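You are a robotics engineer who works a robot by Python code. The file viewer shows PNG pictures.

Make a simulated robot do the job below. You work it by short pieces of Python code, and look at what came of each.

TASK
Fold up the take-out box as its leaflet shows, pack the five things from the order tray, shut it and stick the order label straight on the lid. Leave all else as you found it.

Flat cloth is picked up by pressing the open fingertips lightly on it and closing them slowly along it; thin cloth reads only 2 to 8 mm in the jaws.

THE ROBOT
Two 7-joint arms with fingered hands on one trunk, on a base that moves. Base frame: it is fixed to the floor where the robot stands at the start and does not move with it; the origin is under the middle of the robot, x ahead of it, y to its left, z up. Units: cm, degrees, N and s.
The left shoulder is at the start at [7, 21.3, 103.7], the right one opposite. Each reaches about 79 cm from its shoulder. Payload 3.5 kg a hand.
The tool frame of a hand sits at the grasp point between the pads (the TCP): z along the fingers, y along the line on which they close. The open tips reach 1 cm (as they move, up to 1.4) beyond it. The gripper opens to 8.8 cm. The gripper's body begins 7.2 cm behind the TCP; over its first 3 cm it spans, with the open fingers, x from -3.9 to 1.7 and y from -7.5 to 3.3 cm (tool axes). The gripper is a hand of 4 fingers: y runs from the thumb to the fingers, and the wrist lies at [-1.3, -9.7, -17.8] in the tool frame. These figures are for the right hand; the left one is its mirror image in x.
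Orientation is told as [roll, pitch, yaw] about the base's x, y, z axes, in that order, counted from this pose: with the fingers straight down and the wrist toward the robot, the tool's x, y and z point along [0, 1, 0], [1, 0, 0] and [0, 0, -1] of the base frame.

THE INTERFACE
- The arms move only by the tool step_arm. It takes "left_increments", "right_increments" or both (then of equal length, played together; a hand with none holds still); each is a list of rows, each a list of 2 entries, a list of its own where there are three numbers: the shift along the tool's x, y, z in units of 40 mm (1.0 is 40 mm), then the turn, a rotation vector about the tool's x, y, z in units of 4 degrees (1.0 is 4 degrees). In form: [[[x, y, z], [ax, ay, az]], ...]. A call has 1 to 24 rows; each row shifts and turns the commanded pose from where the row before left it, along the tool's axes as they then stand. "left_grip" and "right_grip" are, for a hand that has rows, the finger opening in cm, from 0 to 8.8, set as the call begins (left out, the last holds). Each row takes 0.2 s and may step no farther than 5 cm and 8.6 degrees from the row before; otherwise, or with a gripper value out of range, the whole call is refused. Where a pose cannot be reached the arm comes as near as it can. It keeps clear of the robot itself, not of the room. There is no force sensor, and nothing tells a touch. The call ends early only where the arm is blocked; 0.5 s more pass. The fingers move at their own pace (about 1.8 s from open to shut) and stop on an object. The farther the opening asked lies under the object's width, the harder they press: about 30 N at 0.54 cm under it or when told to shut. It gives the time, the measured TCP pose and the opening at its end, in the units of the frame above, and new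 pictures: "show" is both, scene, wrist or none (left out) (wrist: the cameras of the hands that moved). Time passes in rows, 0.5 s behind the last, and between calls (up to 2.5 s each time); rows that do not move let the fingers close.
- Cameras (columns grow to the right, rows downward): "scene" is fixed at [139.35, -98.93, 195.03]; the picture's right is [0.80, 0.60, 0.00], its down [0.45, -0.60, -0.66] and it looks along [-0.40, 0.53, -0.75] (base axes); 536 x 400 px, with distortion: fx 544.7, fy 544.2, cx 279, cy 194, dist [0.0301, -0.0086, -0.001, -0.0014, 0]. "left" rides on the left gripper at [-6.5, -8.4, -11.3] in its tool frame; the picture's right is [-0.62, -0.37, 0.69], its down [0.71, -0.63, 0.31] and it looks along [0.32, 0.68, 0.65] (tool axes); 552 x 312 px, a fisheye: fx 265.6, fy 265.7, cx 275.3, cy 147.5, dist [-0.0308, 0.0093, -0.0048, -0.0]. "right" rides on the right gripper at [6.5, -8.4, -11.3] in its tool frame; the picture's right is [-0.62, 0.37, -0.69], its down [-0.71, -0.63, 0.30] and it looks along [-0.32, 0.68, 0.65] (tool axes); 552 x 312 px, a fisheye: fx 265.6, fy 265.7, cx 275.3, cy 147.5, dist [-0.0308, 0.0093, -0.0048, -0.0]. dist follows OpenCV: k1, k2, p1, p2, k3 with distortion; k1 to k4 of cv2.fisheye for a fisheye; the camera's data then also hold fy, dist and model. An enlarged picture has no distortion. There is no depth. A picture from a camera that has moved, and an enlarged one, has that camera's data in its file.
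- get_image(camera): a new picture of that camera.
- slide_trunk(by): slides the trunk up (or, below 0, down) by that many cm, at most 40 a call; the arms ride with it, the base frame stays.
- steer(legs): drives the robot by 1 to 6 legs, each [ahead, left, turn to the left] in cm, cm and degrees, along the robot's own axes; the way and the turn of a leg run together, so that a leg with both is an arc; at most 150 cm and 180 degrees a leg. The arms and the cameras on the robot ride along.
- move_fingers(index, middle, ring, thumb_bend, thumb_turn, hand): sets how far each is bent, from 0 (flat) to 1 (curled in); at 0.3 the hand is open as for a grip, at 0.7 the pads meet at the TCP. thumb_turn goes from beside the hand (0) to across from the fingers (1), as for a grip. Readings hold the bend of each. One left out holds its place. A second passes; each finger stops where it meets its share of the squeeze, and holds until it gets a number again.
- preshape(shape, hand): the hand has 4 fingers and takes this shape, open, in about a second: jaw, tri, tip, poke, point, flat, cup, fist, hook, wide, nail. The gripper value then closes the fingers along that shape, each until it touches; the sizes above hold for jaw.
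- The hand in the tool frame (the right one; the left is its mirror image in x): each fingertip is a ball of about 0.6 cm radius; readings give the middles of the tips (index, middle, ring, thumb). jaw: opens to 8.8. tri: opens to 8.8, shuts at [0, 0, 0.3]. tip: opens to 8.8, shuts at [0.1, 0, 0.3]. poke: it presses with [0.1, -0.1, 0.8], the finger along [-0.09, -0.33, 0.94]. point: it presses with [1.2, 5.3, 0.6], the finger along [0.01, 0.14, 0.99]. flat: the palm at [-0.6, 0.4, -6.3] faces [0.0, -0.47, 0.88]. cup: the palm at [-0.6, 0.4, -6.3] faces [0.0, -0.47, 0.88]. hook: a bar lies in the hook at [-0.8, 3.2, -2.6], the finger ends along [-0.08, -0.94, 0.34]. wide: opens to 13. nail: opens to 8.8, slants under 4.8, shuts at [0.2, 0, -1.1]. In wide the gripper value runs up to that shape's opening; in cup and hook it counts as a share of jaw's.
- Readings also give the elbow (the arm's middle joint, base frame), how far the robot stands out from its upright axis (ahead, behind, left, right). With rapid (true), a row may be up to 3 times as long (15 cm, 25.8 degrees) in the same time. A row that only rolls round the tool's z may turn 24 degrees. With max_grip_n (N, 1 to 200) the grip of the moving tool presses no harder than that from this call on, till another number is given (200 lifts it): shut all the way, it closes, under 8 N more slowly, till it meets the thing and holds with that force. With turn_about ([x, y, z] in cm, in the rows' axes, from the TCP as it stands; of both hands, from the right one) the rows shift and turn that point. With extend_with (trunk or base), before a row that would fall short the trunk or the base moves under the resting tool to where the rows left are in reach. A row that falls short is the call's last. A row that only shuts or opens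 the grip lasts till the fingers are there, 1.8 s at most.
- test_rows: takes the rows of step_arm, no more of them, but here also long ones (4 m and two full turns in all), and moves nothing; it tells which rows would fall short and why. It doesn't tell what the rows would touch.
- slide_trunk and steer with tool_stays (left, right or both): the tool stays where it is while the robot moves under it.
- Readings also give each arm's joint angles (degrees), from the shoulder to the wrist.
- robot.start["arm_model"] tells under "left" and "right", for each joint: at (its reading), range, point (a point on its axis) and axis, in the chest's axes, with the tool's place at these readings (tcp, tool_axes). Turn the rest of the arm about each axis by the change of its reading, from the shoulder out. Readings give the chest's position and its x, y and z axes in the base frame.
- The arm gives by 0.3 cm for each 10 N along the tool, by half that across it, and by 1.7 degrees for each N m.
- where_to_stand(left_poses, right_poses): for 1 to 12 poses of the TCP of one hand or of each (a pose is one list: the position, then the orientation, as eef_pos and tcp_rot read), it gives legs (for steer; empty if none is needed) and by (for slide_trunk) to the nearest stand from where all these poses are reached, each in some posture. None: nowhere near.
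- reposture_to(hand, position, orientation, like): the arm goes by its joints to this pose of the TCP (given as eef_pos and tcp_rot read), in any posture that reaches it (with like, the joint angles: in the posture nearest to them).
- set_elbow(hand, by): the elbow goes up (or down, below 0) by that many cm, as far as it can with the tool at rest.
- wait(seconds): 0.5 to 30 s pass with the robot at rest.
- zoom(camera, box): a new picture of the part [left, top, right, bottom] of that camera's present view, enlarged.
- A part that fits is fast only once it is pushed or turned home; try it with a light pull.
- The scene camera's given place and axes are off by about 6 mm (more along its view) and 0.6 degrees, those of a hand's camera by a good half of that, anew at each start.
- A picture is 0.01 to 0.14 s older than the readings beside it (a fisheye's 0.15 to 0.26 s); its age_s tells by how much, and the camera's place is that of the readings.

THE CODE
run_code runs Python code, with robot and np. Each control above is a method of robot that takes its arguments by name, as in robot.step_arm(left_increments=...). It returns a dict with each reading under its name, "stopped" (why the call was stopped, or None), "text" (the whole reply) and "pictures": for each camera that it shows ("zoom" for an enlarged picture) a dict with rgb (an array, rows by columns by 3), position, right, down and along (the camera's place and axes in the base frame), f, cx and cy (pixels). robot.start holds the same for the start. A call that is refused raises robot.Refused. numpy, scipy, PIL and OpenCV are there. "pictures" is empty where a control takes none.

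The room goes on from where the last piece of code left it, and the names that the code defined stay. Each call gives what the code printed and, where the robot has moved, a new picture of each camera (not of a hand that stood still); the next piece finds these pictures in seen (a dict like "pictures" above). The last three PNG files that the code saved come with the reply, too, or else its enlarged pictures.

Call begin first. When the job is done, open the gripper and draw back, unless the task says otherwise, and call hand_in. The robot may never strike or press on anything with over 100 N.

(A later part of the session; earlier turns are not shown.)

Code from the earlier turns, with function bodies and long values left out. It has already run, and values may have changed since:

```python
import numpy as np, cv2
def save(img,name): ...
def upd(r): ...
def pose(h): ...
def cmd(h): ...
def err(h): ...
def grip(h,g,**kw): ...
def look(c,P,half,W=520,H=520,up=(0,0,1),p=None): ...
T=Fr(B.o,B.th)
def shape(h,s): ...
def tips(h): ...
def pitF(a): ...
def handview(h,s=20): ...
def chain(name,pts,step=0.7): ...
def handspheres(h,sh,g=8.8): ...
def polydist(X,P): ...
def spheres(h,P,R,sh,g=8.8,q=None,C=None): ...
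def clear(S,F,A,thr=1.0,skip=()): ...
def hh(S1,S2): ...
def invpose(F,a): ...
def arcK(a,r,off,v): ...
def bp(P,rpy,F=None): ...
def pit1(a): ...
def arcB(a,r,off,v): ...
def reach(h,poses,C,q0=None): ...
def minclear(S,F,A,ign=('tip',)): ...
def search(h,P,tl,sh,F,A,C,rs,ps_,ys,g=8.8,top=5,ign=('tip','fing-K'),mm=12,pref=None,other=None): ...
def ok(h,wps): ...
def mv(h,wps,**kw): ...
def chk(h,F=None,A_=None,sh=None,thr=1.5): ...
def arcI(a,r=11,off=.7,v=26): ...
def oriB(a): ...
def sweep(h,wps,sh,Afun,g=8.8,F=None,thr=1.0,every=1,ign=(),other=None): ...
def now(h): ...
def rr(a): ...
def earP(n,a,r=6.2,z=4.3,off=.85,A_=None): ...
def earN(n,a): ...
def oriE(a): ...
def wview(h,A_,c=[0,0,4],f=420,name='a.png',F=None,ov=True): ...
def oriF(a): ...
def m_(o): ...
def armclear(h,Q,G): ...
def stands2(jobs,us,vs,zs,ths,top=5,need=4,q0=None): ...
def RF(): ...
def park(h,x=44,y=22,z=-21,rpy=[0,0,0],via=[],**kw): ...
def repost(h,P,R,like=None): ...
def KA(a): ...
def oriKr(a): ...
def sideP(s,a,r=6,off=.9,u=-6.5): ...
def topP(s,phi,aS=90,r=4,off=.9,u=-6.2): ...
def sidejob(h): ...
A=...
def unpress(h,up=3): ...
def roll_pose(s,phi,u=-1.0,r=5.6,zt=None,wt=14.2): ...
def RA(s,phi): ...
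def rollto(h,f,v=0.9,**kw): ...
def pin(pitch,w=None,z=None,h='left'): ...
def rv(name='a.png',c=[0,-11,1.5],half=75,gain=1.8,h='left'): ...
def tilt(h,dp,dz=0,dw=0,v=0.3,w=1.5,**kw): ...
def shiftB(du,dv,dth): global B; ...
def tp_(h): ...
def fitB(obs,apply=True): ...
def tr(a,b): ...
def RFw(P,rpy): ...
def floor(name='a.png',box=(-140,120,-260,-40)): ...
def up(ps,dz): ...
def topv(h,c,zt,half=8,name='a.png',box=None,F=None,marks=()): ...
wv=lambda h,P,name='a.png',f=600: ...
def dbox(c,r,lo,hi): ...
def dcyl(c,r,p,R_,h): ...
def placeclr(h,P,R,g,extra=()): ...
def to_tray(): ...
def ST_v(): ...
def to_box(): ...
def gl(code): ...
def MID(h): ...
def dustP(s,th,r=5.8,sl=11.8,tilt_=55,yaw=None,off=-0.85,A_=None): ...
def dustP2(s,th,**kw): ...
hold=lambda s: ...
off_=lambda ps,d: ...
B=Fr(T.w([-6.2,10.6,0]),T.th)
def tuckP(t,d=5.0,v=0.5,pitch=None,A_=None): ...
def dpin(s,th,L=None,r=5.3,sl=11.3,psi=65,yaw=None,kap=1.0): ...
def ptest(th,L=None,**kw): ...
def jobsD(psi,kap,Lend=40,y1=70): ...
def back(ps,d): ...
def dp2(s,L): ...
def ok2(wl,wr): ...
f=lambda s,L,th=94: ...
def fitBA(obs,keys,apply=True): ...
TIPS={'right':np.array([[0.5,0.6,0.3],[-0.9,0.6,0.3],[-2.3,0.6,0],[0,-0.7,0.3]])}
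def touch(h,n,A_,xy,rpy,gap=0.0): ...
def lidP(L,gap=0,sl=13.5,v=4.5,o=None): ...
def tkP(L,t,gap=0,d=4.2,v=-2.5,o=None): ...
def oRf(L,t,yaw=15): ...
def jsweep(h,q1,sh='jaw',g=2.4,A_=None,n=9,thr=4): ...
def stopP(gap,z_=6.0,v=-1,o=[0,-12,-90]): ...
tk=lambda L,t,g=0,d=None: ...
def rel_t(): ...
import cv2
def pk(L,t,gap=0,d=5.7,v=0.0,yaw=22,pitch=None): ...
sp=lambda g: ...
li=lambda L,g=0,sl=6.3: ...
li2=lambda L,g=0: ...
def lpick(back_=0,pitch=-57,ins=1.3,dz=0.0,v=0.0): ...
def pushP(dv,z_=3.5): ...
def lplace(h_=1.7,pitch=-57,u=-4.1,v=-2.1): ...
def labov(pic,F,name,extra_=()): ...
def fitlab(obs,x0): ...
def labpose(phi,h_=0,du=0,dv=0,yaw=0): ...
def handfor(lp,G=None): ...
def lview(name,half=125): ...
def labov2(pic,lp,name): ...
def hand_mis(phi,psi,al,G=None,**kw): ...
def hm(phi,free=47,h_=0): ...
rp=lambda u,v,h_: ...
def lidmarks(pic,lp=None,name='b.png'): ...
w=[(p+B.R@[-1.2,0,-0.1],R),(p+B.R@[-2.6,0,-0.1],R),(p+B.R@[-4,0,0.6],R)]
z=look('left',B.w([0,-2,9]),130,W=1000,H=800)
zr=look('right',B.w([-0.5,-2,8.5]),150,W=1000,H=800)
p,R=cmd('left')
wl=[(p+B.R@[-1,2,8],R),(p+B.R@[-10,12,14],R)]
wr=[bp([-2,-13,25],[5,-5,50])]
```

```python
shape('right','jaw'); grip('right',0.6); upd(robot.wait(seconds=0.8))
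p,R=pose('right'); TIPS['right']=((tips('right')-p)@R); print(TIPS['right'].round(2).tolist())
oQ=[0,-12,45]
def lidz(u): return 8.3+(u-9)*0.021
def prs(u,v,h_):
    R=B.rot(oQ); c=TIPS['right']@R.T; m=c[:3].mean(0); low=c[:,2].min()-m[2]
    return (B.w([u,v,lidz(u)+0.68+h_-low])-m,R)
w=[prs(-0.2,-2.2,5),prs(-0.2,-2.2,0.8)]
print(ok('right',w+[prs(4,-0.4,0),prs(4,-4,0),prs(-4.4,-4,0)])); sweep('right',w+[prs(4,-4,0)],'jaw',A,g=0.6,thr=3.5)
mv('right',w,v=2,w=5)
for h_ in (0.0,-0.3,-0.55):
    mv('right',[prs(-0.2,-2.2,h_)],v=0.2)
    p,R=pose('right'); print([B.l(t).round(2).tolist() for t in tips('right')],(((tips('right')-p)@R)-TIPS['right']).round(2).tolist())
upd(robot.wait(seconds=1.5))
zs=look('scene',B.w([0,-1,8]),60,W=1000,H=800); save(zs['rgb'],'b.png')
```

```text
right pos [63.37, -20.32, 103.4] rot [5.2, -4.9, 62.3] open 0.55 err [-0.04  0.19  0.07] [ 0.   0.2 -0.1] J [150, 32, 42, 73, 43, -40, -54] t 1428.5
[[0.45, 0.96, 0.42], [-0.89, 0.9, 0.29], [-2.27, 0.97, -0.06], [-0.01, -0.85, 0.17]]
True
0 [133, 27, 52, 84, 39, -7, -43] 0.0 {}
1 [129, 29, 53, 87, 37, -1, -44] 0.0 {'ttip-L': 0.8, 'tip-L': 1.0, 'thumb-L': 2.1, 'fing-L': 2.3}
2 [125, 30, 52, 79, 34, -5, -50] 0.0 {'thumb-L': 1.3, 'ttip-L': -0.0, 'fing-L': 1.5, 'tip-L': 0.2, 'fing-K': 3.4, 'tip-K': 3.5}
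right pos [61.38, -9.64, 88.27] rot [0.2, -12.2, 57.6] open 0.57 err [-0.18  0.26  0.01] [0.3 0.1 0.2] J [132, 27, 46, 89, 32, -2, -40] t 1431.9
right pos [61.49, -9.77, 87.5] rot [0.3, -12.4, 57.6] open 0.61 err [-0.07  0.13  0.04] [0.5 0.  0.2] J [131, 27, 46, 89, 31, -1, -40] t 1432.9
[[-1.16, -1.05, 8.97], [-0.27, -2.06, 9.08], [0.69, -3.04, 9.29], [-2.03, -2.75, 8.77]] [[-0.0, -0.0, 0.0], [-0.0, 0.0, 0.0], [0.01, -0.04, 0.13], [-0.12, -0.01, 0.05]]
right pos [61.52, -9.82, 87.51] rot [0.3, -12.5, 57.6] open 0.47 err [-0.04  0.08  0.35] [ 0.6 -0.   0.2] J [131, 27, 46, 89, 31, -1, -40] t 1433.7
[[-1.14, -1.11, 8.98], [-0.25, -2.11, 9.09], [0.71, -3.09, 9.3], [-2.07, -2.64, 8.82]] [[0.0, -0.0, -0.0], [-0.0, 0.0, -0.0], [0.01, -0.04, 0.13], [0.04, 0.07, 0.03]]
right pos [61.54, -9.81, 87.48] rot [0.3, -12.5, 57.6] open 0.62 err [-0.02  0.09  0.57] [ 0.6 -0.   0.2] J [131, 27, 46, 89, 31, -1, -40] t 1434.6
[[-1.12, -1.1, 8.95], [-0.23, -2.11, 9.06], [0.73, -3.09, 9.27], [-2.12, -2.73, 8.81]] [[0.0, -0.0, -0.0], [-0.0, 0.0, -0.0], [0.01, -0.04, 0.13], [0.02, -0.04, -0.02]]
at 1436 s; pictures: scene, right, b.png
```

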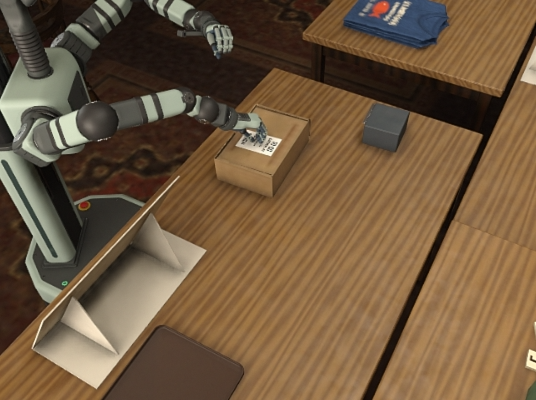

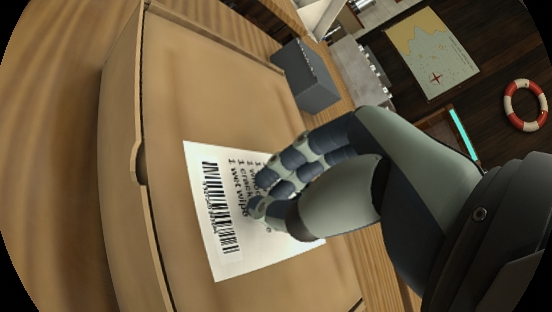

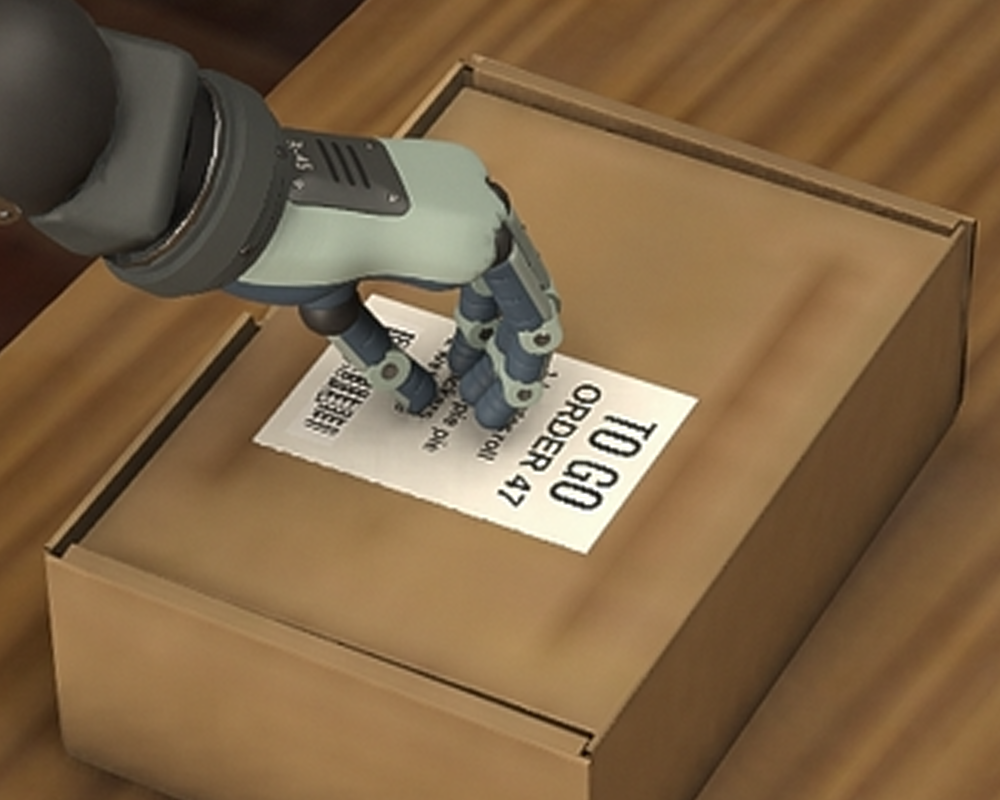

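```python
def prt(u,v,h_):
    R=B.rot(oQ); return (B.w([u,v,lidz(u)+0.72+h_])-R@TIPS['right'][3],R)
mv('right',[up(cmd('right'),2)],v=0.5,quiet=True)
for u,v in ((4.0,0.2),(4.0,-4.6),(-4.6,-4.6),(-4.6,0.2),(-0.2,-2.2)):
    mv('right',[prt(u,v,1.4)],v=1.5,quiet=True)
    mv('right',[prt(u,v,0.1),prt(u,v,-0.4)],v=0.3,quiet=True); upd(robot.wait(seconds=1.0))
    print((u,v),B.l(tips('right')[3]).round(2),err('right')[0])
    mv('right',[prt(u,v,1.4)],v=0.5,quiet=True)
mv('right',[prt(-0.2,-2.2,6),bp([-2,-13,25],[5,-5,50])],v=2.5,w=6)
tv=topv('right',[0,0],8.15,half=15,name='a.png',F=B,marks=[(5.86,1.71),(5.86,-5.91),(-5.56,1.71),(-5.56,-5.91)])
```

```text
(4.0, 0.2) [3.9  0.33 8.91] [-0.12  0.19  0.45]
(4.0, -4.6) [ 3.93 -4.4   8.97] [-0.17  0.16  0.57]
(-4.6, -4.6) [-4.57 -4.54  8.73] [0.09 0.11 0.41]
(-4.6, 0.2) [-4.63  0.4   8.73] [-0.05  0.19  0.52]
(-0.2, -2.2) [-0.34 -1.99  8.89] [-0.09  0.13  0.56]
right pos [63.47, -20.38, 103.61] rot [4.9, -5.3, 62.5] open 0.48 err [0.06 0.13 0.28] [ 0.2 -0.2  0. ] J [150, 32, 41, 73, 42, -41, -54] t 1467.5
at 1467 s; pictures: scene, right, a.png
```

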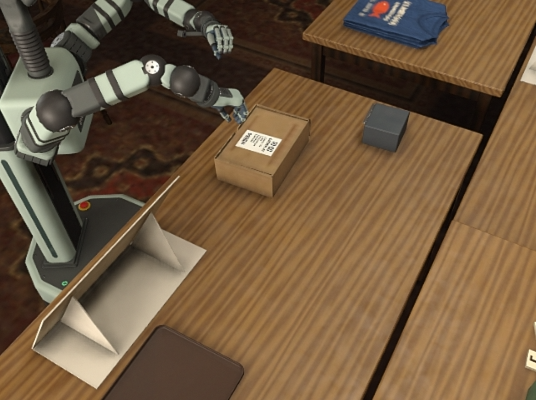

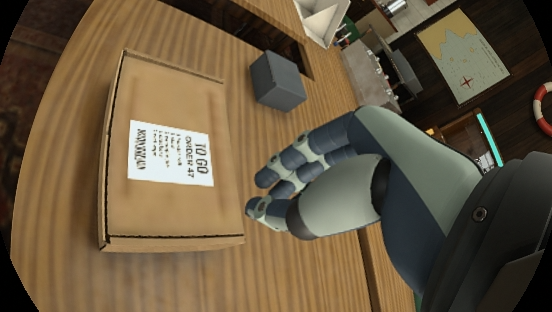

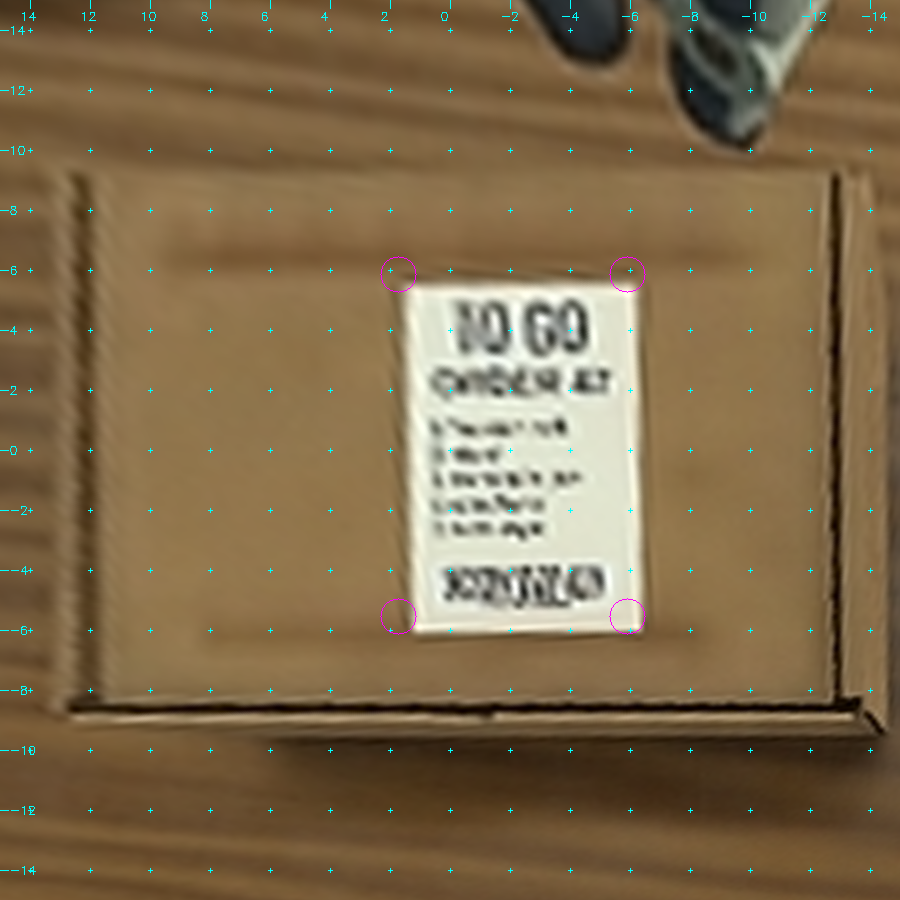

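```python
zs0=look('scene',B.w([0,-1,8]),55,W=1000,H=800); save(zs0['rgb'],'a.png')
mv('right',[prt(-0.5,-2.2,5),prt(-0.5,-2.2,1.0)],v=2.5,w=6,quiet=True)
mv('right',[prt(-0.5,-2.2,0.1),prt(-0.5,-2.2,-0.12)],v=0.2,quiet=True); print(B.l(tips('right')[3]).round(2),err('right')[0])
mv('right',[prt(0.3,-2.2,-0.12)],v=0.15,quiet=True); print(B.l(tips('right')[3]).round(2),err('right')[0])
mv('right',[prt(0.3,-2.2,1.5)],v=0.5,quiet=True)
mv('right',[prt(0.3,-2.2,6),bp([-2,-13,25],[5,-5,50])],v=2.5,w=6)
zs1=look('scene',B.w([0,-1,8]),55,W=1000,H=800); save(zs1['rgb'],'b.png')
tv=topv('right',[0,0],8.15,half=15,name='c.png',F=B,marks=[(5.86,1.71),(5.86,-5.91),(-5.56,1.71),(-5.56,-5.91)])
```

```text
[-0.52 -1.99  8.88] [-0.15  0.17  0.27]
[ 0.14 -2.13  8.96] [-0.15  0.16  0.32]
right pos [63.16, -20.56, 103.29] rot [5.2, -5.1, 62.3] open 0.59 err [-0.25 -0.05 -0.04] [ 0.2  0.1 -0.1] J [150, 32, 42, 74, 43, -40, -54] t 1476.3
at 1476 s; pictures: scene, right, a.png, b.png, c.png
```

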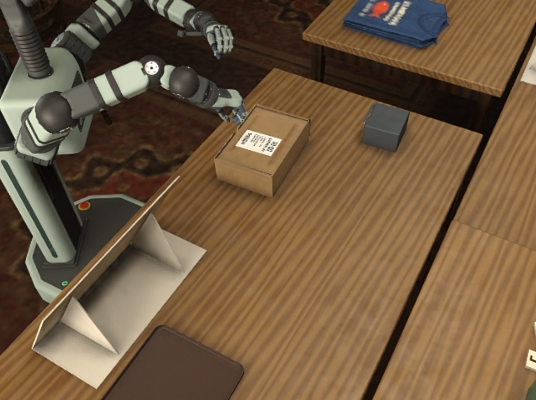

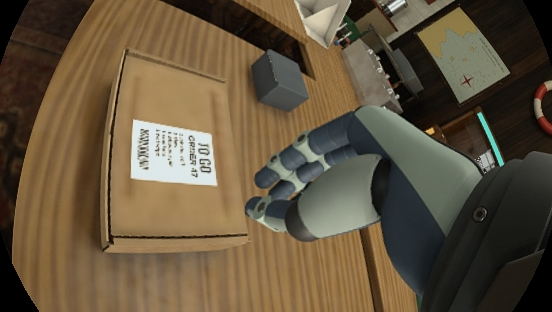

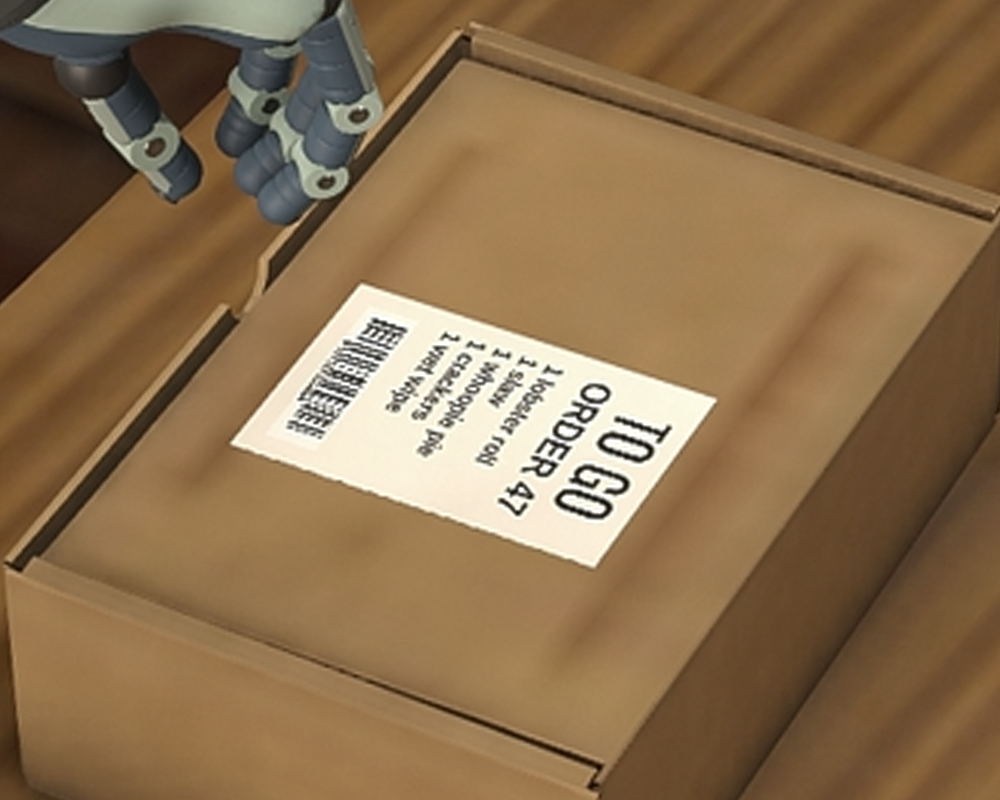

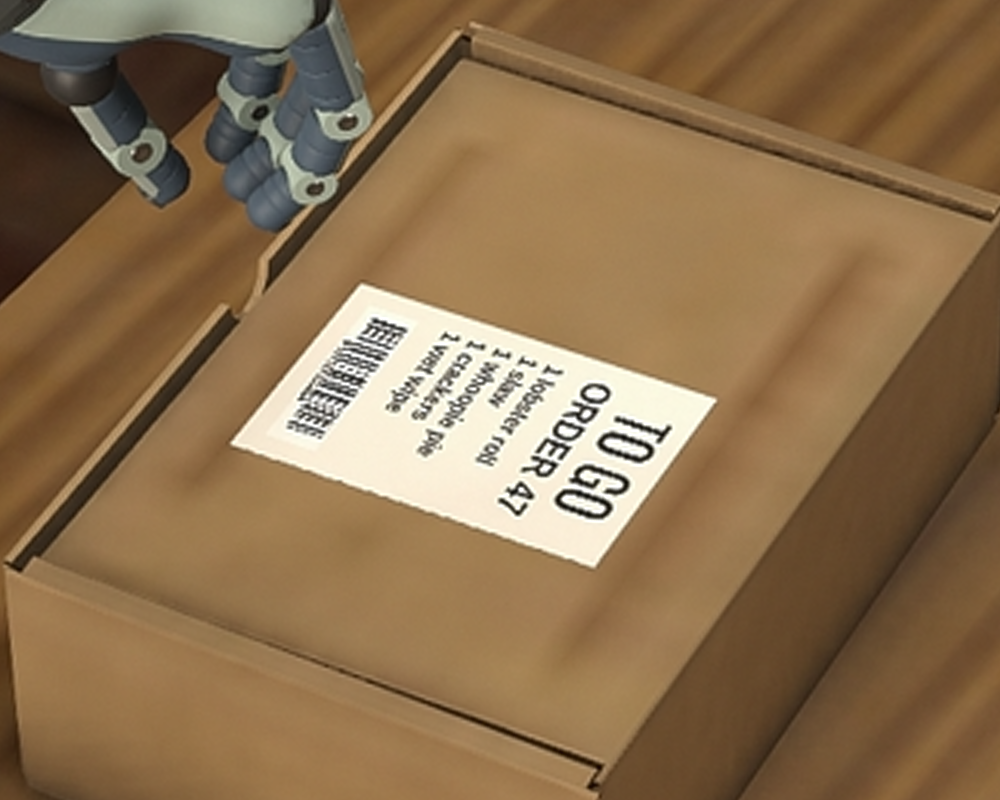

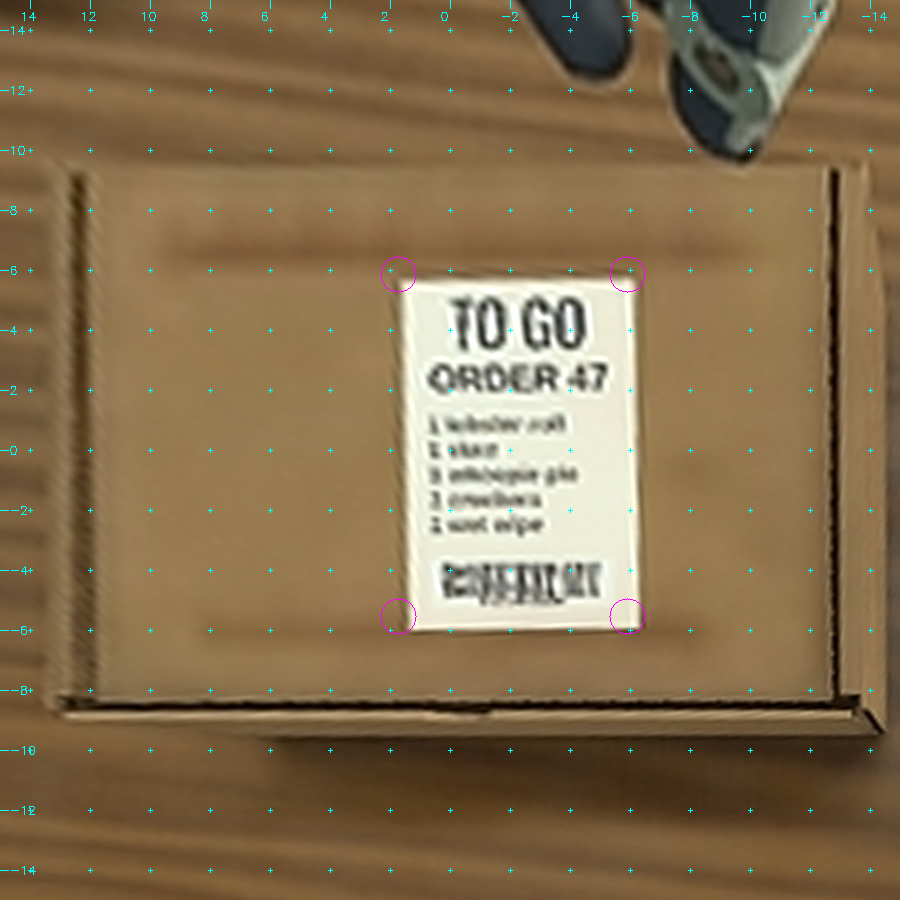

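```python
wr=[(T.w([-22,-16,32]),T.rot([20,-15,35]))]
p,R=cmd('left'); wl=[(p+T.R@[-8,6,4],R)]
sweep('right',wr,'jaw',A,g=8,thr=6); sweep('left',wl,'jaw',A,g=8,thr=6)
mv('right',wr,v=3,w=6,grip=8,max_grip_n=200); mv('left',wl,v=3,w=6,grip=8,max_grip_n=200)
upd(robot.wait(seconds=8))
s0=robot.start['pictures']['scene']['rgb']; s1=robot.get_image(camera='scene')['pictures']['scene']['rgb']
big=lambda im: cv2.resize(im,None,fx=1.6,fy=1.6,interpolation=cv2.INTER_CUBIC)
save(np.hstack([big(s0),big(s1)]),'a.png')
save(big(np.clip(np.abs(s0.astype(int)-s1.astype(int))*3,0,255).astype(np.uint8)),'b.png')
zs=look('scene',B.w([0,0,5]),70,W=1000,H=800); save(zs['rgb'],'c.png')
```

```text
0 [165, 56, 73, 113, 70, -22, -19] 0.0 {}
0 [126, 63, 58, 98, -25, -32, -45] 0.0 {}
right pos [47.48, -28.0, 110.56] rot [20.1, -15.0, 43.7] open 8.01 err [-0.38 -0.04  0.23] [ 0.1  0.1 -0. ] J [163, 56, 77, 113, 72, -22, -19] t 1478.4
left pos [34.02, 3.28, 108.38] rot [-39.4, -59.1, 3.0] open 8.07 err [-0.09 -0.08 -0.03] [ 0.  -0.1  0.2] J [136, 59, 40, 98, -38, -29, -39] t 1479.9
at 1488 s; pictures: scene, right, left, a.png, b.png, c.png
```

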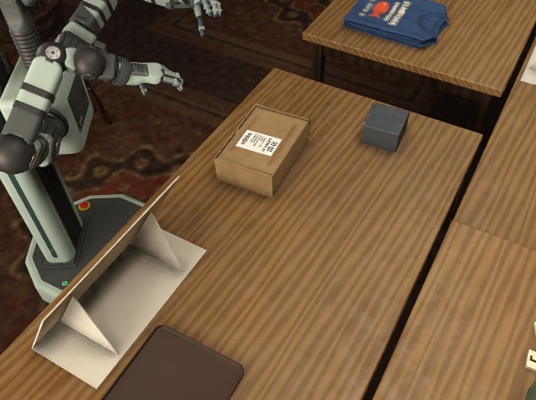

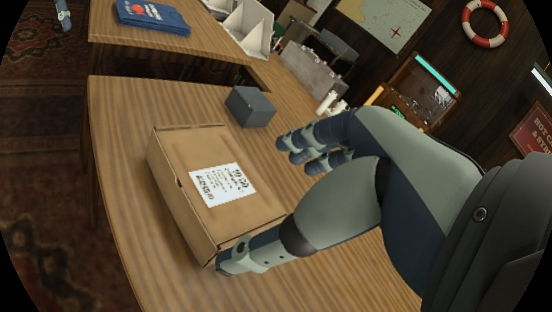

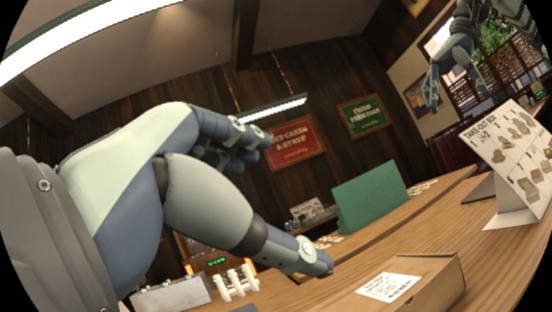

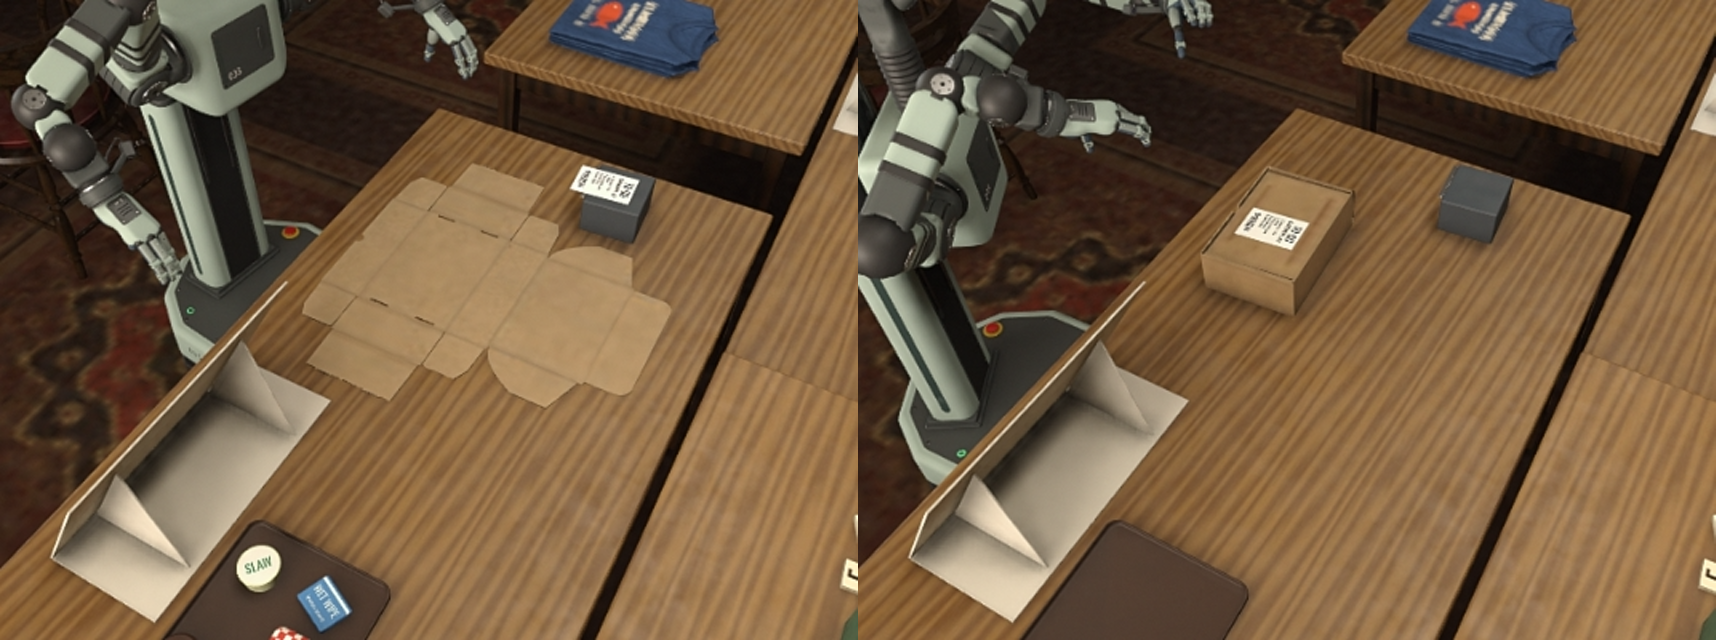

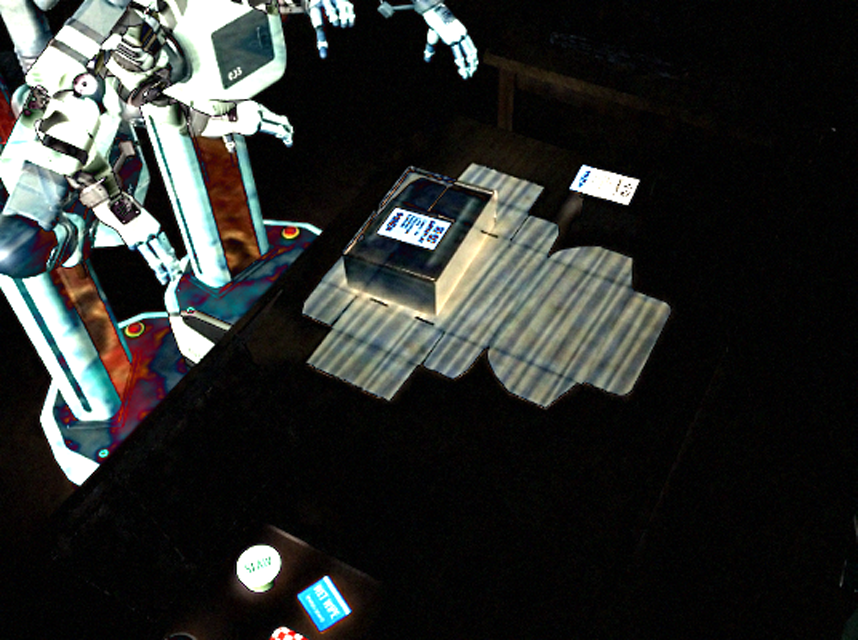

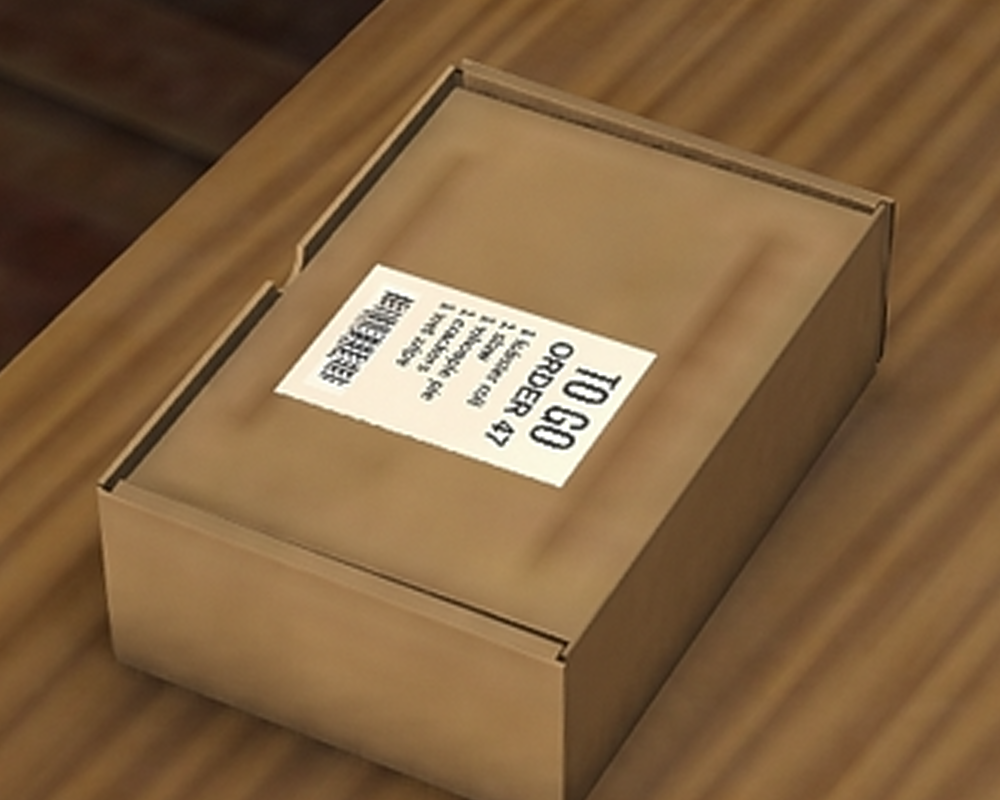

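Request:
hand_in()

```text
Handed in.
```

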